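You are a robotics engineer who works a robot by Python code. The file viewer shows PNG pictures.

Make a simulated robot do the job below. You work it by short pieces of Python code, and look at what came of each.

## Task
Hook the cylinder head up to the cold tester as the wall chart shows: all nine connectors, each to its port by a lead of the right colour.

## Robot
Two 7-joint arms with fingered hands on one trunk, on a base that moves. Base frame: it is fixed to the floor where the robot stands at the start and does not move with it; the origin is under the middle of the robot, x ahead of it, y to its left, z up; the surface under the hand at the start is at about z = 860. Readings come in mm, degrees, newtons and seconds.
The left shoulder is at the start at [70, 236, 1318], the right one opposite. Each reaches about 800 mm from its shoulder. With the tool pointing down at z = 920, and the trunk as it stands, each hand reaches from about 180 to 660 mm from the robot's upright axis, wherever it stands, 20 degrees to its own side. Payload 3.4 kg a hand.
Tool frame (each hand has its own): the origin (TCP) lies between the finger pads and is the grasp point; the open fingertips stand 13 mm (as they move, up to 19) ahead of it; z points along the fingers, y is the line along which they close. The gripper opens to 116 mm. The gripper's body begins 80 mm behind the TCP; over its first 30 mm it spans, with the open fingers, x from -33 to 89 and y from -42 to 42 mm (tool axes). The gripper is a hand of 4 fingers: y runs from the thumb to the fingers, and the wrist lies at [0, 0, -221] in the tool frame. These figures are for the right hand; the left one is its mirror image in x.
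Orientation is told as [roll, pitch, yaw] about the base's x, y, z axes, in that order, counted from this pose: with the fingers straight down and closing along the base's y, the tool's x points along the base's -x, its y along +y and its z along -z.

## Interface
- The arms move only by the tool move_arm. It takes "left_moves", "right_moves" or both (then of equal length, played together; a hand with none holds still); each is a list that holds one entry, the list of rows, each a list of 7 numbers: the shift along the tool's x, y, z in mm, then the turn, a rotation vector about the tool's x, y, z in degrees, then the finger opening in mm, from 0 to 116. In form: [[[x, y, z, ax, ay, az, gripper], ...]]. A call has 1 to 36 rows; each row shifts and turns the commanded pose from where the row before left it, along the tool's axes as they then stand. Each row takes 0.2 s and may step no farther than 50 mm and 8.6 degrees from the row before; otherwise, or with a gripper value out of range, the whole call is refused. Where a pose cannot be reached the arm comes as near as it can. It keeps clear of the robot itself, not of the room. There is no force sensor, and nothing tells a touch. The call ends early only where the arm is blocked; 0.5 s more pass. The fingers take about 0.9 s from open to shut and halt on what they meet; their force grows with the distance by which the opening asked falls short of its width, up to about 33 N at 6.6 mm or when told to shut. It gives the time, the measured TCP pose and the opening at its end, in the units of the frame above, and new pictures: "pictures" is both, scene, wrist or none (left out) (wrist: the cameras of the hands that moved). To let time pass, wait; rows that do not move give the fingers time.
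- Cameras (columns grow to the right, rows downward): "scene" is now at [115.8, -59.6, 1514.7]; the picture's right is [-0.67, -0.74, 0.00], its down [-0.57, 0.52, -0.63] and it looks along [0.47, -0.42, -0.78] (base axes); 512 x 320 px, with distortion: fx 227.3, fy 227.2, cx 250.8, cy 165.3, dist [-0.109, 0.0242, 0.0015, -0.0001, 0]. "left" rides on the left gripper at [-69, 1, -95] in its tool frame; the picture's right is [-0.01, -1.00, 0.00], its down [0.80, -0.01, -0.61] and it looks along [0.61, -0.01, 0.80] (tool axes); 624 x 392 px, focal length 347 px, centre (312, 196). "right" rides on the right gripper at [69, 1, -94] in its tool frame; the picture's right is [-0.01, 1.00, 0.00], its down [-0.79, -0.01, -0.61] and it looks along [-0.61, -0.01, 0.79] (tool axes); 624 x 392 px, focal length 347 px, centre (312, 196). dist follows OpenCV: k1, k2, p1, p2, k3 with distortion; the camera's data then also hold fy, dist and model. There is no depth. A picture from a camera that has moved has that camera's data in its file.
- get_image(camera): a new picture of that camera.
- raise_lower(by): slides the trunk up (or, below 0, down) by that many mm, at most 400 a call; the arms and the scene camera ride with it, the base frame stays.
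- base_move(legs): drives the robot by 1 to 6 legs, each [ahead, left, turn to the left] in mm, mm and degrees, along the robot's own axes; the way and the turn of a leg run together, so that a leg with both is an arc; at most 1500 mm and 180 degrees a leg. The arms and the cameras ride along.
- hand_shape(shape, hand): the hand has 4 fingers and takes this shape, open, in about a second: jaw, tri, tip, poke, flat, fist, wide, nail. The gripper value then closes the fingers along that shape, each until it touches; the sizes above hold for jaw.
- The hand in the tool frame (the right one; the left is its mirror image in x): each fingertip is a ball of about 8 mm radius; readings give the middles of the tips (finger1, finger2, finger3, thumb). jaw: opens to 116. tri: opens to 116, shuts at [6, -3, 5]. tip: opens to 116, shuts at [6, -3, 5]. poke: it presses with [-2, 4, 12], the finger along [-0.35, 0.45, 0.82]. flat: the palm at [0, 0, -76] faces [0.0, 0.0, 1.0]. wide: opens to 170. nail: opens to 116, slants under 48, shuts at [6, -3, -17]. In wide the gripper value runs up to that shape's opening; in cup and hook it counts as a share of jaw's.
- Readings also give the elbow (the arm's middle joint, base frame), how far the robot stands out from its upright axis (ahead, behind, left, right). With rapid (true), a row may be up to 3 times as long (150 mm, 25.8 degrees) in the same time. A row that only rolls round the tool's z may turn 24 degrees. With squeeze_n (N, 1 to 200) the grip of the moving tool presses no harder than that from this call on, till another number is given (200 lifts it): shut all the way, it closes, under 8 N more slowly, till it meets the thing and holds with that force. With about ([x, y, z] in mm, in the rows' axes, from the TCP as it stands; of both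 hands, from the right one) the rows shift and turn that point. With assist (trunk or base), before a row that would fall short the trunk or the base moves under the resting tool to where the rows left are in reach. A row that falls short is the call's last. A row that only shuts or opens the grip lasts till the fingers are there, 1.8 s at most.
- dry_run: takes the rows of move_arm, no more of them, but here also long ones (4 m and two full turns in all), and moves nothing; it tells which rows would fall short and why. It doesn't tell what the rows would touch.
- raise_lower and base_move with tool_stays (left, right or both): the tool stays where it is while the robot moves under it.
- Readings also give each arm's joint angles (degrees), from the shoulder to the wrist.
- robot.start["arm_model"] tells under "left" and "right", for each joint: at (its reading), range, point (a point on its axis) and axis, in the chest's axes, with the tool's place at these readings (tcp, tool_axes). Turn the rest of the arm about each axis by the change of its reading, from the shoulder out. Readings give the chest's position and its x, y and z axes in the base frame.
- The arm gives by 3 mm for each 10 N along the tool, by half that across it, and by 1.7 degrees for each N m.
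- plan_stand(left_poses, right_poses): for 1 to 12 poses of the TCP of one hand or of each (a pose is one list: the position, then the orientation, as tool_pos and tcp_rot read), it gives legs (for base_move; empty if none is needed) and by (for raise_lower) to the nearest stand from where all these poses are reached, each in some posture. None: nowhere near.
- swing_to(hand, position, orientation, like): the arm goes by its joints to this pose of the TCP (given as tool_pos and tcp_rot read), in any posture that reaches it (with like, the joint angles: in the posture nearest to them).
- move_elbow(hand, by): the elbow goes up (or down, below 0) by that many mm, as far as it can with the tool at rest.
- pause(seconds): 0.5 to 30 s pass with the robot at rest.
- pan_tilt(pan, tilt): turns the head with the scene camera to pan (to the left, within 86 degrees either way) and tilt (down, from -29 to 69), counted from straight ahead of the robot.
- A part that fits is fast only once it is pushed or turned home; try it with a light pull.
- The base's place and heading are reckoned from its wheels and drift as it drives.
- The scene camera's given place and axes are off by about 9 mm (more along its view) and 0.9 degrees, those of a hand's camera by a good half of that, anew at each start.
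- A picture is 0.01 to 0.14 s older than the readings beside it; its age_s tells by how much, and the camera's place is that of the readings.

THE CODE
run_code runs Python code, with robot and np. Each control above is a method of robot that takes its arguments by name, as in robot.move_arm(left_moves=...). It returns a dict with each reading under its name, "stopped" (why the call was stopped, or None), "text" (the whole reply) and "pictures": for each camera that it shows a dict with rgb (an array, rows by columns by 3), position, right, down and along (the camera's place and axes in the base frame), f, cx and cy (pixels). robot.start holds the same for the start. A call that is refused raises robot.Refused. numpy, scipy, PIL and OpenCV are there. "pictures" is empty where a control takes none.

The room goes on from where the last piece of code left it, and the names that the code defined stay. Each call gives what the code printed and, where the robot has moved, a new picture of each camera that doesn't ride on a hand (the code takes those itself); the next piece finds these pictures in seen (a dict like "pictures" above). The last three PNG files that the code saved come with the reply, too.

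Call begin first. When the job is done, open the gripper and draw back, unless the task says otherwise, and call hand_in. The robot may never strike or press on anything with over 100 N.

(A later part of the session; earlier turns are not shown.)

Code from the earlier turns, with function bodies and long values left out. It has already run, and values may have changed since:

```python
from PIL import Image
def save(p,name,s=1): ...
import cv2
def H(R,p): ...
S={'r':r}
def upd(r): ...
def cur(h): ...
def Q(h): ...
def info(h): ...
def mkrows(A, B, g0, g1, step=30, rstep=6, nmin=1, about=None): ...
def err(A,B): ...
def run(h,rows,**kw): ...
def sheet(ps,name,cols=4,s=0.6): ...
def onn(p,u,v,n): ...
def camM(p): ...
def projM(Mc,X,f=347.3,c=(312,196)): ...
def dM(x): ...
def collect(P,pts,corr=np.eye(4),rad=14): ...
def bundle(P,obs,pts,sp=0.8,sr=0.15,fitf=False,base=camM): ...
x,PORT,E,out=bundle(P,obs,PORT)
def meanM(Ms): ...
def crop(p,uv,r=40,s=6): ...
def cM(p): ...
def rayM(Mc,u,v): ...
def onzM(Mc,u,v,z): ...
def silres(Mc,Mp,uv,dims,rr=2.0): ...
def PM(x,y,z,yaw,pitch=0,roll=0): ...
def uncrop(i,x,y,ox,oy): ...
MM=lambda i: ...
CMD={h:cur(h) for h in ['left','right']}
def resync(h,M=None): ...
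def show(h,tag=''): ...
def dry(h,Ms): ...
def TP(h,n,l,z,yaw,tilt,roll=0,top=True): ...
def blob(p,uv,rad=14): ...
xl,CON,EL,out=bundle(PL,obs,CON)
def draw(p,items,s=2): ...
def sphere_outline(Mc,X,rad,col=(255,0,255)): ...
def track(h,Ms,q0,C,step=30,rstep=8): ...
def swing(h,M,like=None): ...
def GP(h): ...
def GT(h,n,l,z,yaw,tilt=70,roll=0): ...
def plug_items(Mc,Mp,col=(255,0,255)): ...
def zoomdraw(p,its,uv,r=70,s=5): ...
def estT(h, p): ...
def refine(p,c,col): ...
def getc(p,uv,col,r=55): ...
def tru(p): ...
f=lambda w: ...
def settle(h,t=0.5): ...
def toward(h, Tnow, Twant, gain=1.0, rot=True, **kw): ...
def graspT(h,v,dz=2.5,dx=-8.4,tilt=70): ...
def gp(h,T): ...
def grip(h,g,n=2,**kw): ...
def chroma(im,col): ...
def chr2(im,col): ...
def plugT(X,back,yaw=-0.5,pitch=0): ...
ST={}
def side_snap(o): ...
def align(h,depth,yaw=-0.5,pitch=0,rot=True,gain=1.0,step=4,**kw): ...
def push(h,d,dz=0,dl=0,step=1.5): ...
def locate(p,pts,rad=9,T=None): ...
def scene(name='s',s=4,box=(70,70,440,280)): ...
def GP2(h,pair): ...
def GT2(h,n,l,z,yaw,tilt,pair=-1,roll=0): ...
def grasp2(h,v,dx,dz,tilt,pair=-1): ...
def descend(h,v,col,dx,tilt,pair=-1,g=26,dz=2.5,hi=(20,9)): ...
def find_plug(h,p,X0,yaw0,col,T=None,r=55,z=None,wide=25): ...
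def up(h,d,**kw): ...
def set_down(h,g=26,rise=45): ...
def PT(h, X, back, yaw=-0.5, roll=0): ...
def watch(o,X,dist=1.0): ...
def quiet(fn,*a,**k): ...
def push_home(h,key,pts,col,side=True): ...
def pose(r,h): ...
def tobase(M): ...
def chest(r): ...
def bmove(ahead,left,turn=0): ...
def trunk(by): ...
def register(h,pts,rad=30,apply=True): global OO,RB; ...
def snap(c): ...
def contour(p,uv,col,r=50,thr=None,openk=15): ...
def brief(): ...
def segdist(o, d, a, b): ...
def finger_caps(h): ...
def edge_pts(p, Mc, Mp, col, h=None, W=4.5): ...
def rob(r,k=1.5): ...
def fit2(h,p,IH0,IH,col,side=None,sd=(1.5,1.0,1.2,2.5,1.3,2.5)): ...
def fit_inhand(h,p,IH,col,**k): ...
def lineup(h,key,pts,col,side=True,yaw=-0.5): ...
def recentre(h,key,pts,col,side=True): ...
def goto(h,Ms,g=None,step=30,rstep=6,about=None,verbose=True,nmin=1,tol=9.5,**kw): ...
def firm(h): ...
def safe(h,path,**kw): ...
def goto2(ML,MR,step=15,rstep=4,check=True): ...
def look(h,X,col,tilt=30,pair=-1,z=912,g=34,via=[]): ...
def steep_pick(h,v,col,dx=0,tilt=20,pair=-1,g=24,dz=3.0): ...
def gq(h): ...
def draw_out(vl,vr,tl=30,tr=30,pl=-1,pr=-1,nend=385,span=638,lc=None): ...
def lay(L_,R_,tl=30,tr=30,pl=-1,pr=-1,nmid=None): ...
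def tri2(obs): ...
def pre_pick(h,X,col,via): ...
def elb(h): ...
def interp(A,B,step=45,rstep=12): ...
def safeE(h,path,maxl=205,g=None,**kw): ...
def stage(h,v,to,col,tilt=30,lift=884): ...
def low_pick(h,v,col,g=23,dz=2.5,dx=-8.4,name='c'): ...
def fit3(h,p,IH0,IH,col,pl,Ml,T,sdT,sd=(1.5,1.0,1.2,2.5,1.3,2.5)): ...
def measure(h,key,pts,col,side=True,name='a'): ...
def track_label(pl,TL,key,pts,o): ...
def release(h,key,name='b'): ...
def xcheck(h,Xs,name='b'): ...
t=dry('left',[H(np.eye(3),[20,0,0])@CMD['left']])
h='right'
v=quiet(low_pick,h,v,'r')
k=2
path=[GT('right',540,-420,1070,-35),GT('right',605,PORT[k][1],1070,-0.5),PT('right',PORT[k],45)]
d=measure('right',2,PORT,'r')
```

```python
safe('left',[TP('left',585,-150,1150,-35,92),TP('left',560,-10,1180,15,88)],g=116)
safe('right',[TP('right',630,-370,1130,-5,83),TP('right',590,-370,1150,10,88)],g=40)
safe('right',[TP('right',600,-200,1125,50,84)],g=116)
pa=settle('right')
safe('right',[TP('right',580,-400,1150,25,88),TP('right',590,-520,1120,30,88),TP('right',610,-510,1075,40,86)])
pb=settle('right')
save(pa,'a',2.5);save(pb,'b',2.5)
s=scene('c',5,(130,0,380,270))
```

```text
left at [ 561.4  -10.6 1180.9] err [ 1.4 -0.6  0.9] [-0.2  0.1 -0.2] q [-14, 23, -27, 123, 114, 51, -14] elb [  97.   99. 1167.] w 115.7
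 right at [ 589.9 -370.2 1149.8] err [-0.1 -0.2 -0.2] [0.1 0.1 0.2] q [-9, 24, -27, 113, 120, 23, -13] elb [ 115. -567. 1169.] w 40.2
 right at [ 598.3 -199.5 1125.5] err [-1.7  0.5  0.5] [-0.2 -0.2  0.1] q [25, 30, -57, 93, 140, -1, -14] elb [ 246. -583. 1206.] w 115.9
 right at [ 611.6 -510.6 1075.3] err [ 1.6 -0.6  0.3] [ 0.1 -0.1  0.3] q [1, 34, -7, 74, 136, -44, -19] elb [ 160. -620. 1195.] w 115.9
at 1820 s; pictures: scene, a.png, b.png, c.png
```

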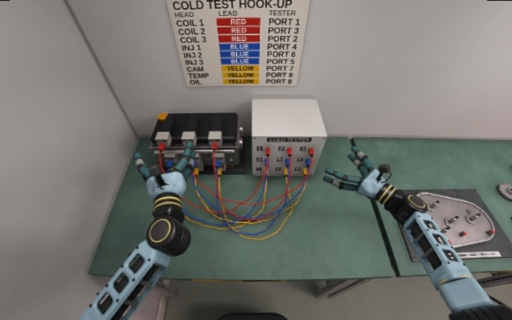

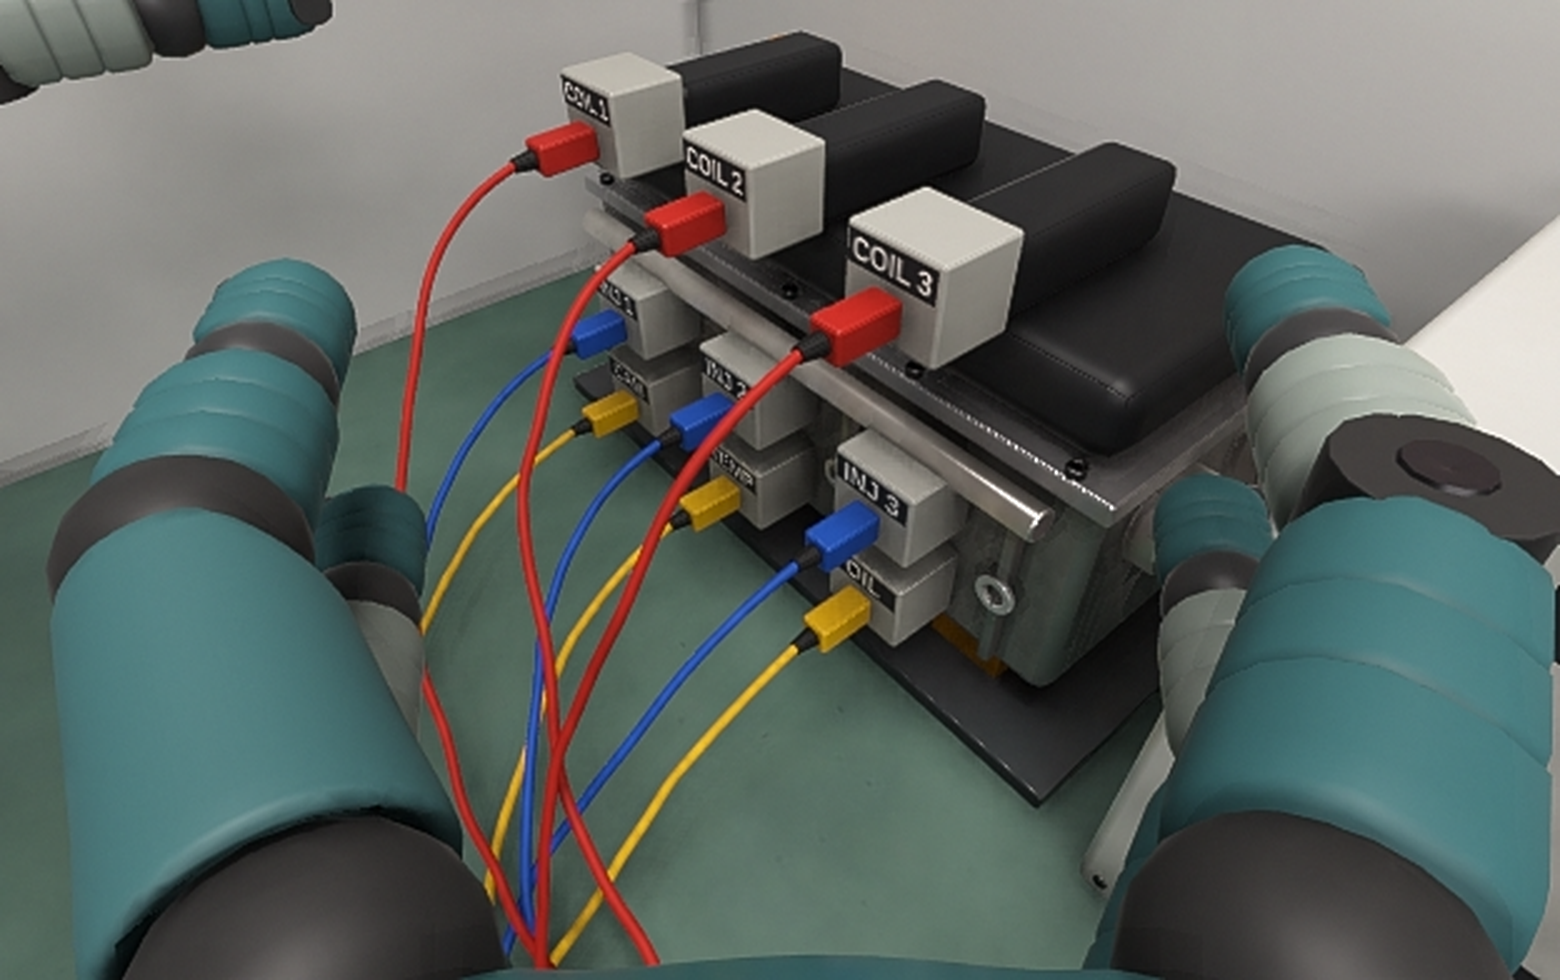

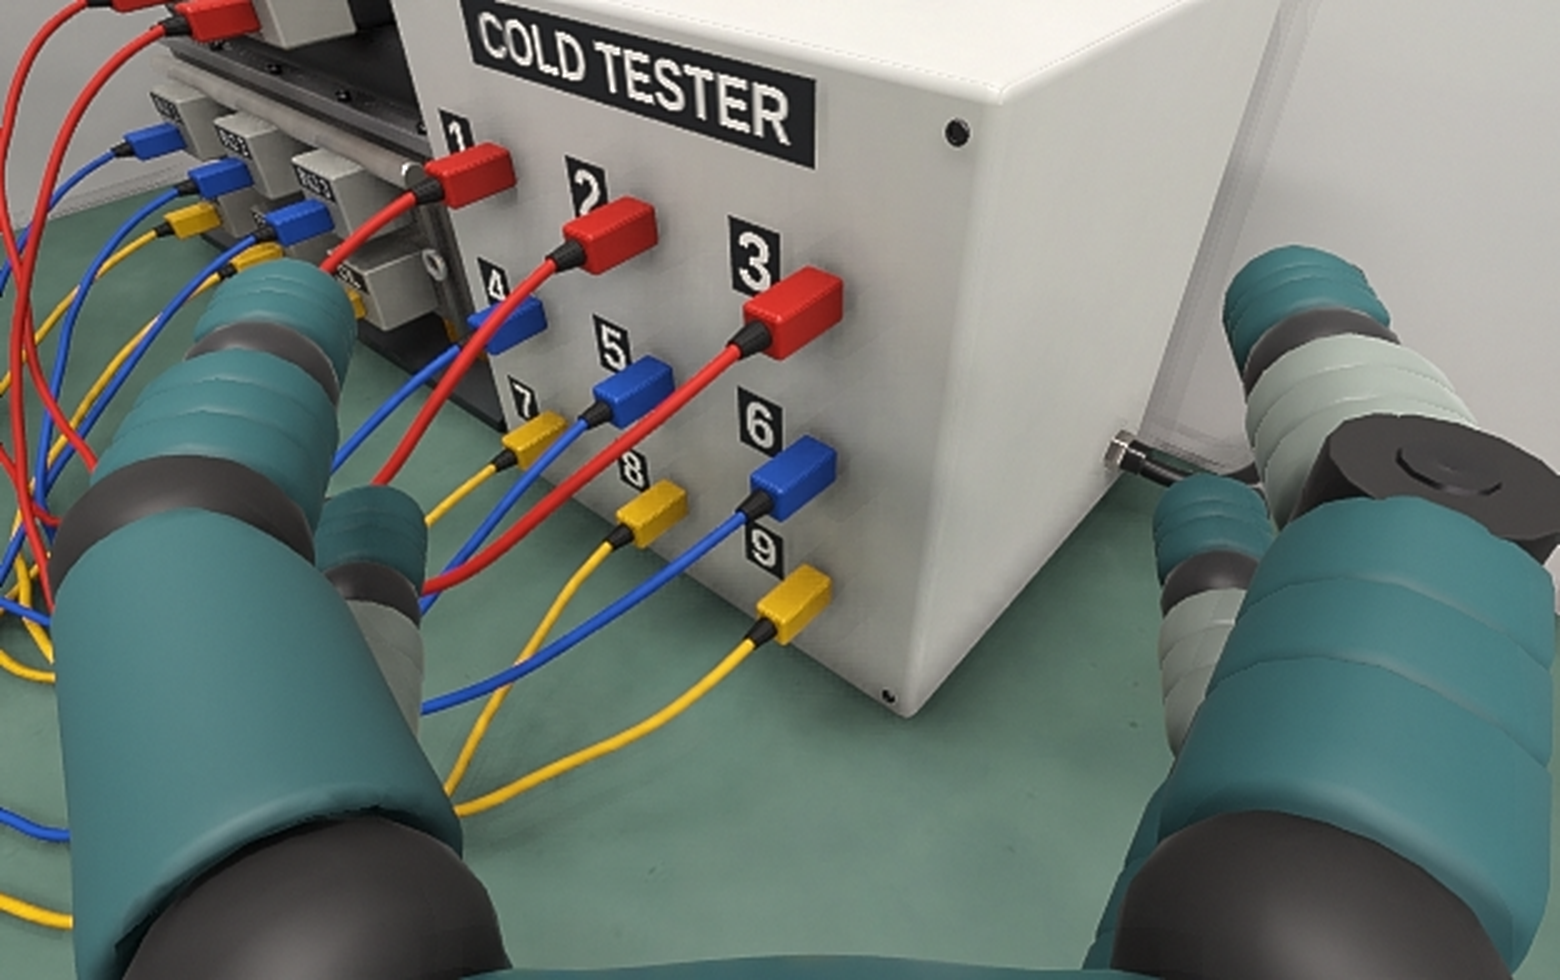

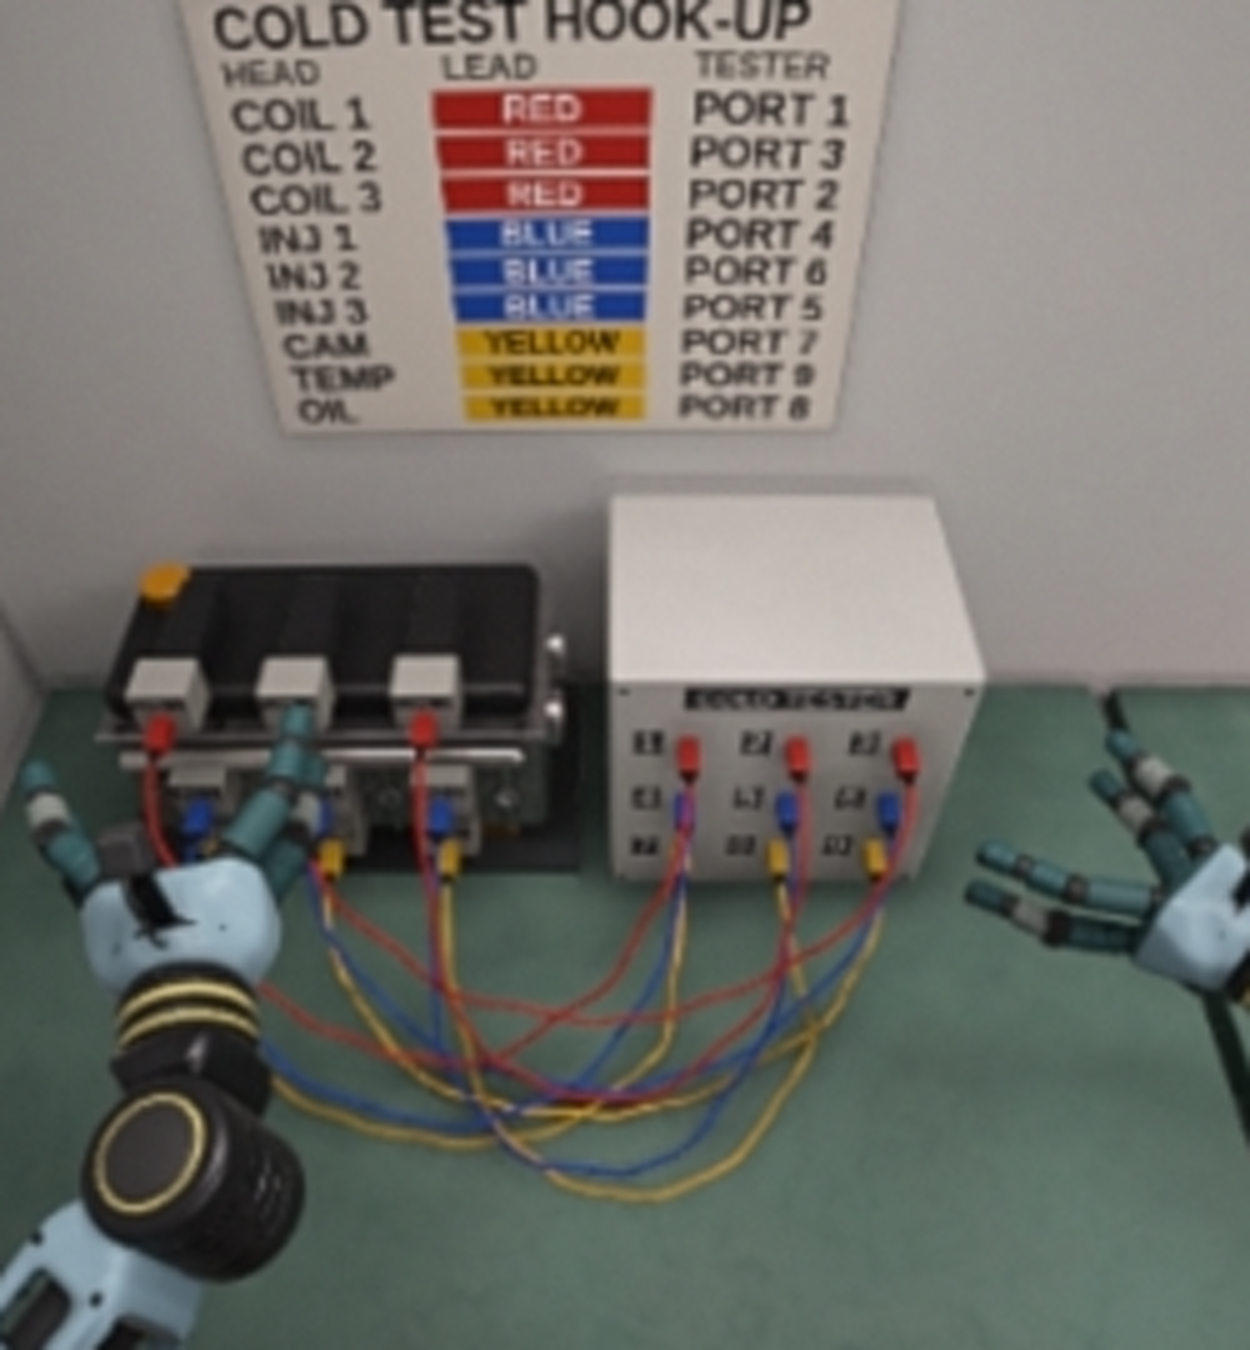

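```python
safe('right',[TP('right',585,-520,1120,25,88),TP('right',570,-480,1170,-10,88)],g=116)
upd(robot.pan_tilt(pan=8,tilt=20));upd(robot.pause(seconds=0.6))
ps=[snap('scene') for i in range(3)]
im=np.mean([q['rgb'].astype(float) for q in ps],0).astype(np.uint8)
Image.fromarray(cv2.resize(im[40:230,160:370],None,fx=6,fy=6,interpolation=cv2.INTER_LANCZOS4)).save('a.png')
upd(robot.pan_tilt(pan=0,tilt=48))
bmove(-150,0)
upd(robot.pause(seconds=4))
s=scene('b',5,(130,60,390,250))
show('left');show('right')
```

```text
right at [ 570.6 -479.5 1170.6] err [0.6 0.5 0.6] [0.  0.1 0.2] q [-21, 9, -9, 121, 120, 25, -27] elb [  56. -503. 1162.] w 115.9
chest [ -91.9 -228.1 1422.3] yaw -0.6
 left at [ 413.2  -11.9 1182. ] err [-0.1  0.3  0.9] [-0. -0.  0.] q [-13, 23, -27, 123, 114, 51, -14] elb [ -51.  102. 1168.] w 115.7
 right at [ 419.  -479.8 1170.9] err [-0.2  0.   0.1] [ 0.   0.1 -0. ] q [-21, 9, -9, 121, 120, 25, -27] elb [ -94. -503. 1162.] w 115.9
at 1833 s; pictures: scene, a.png, b.png
```

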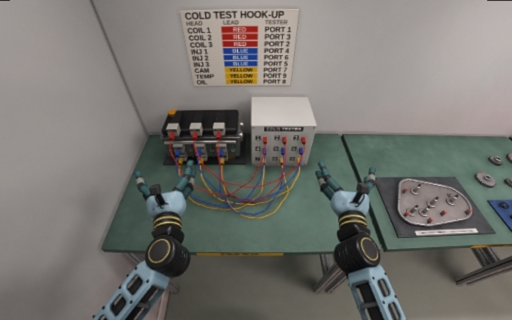

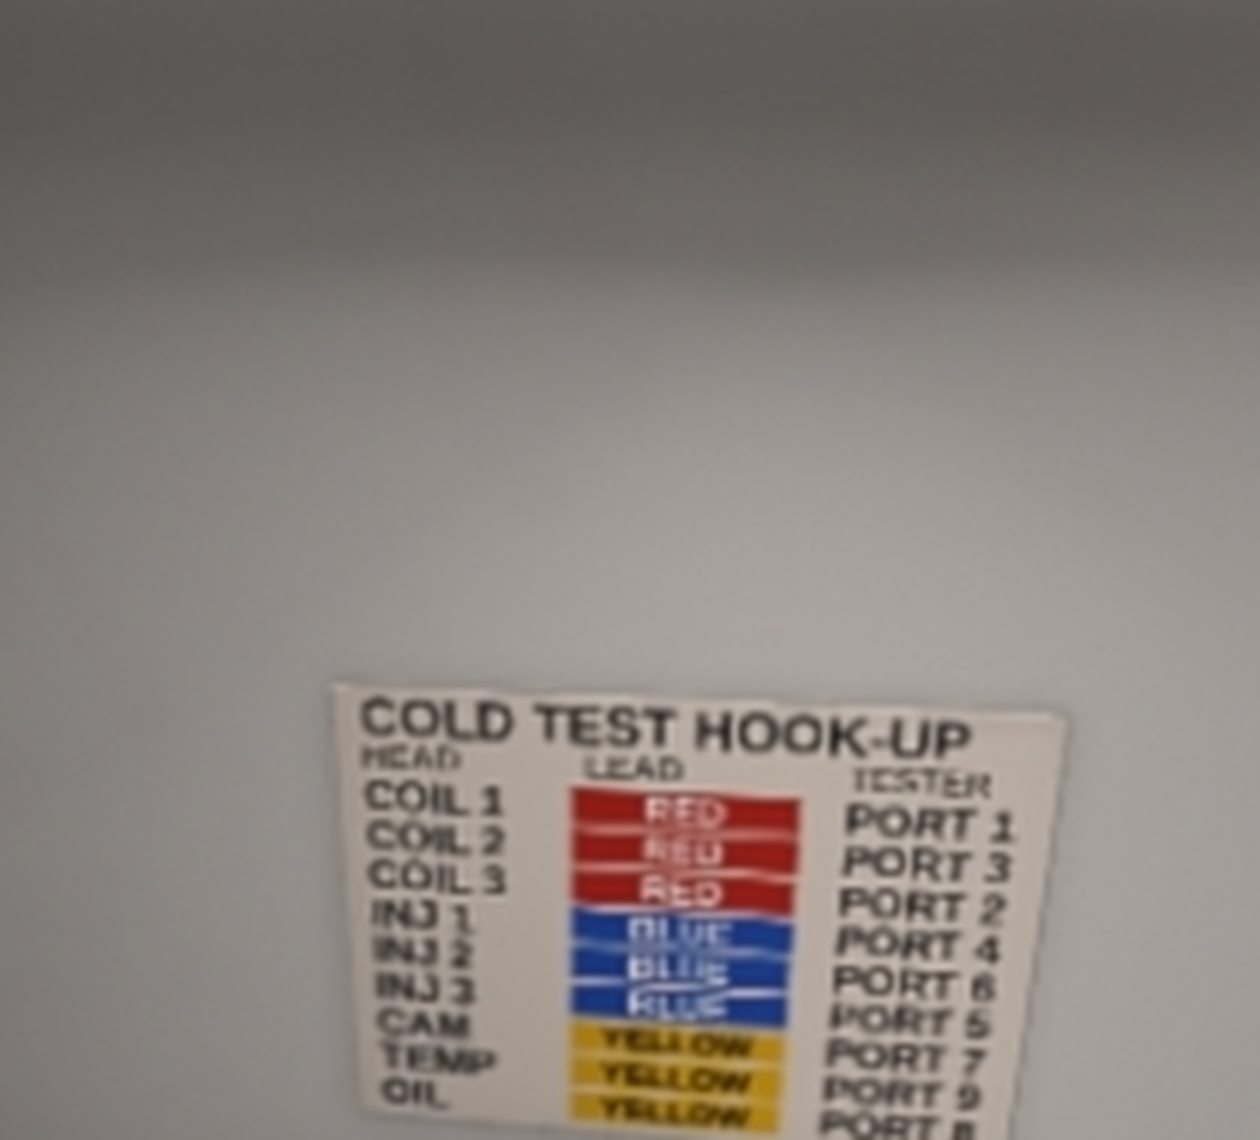

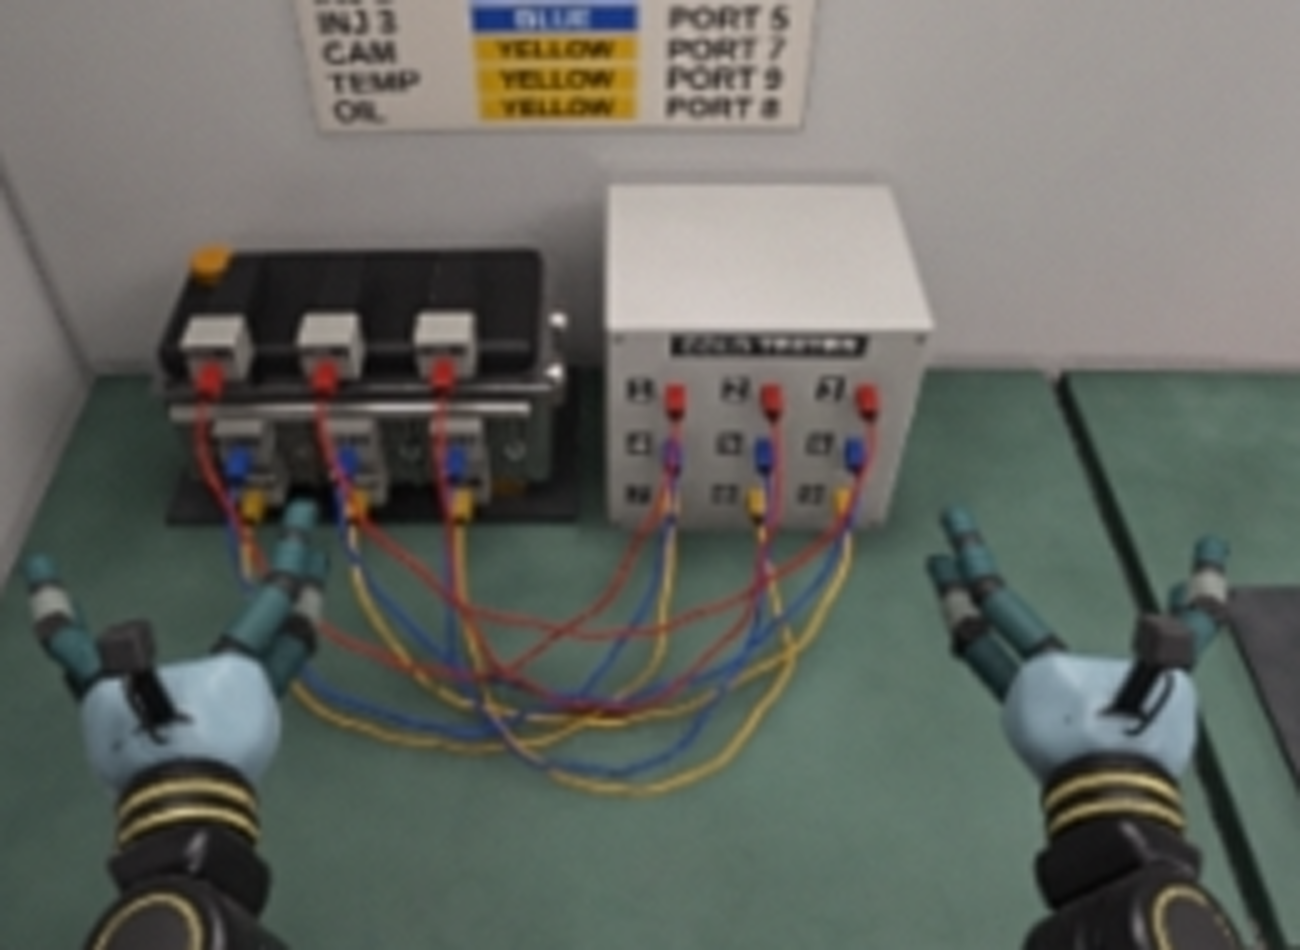

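Request:
hand_in()

```text
Handed in.
```

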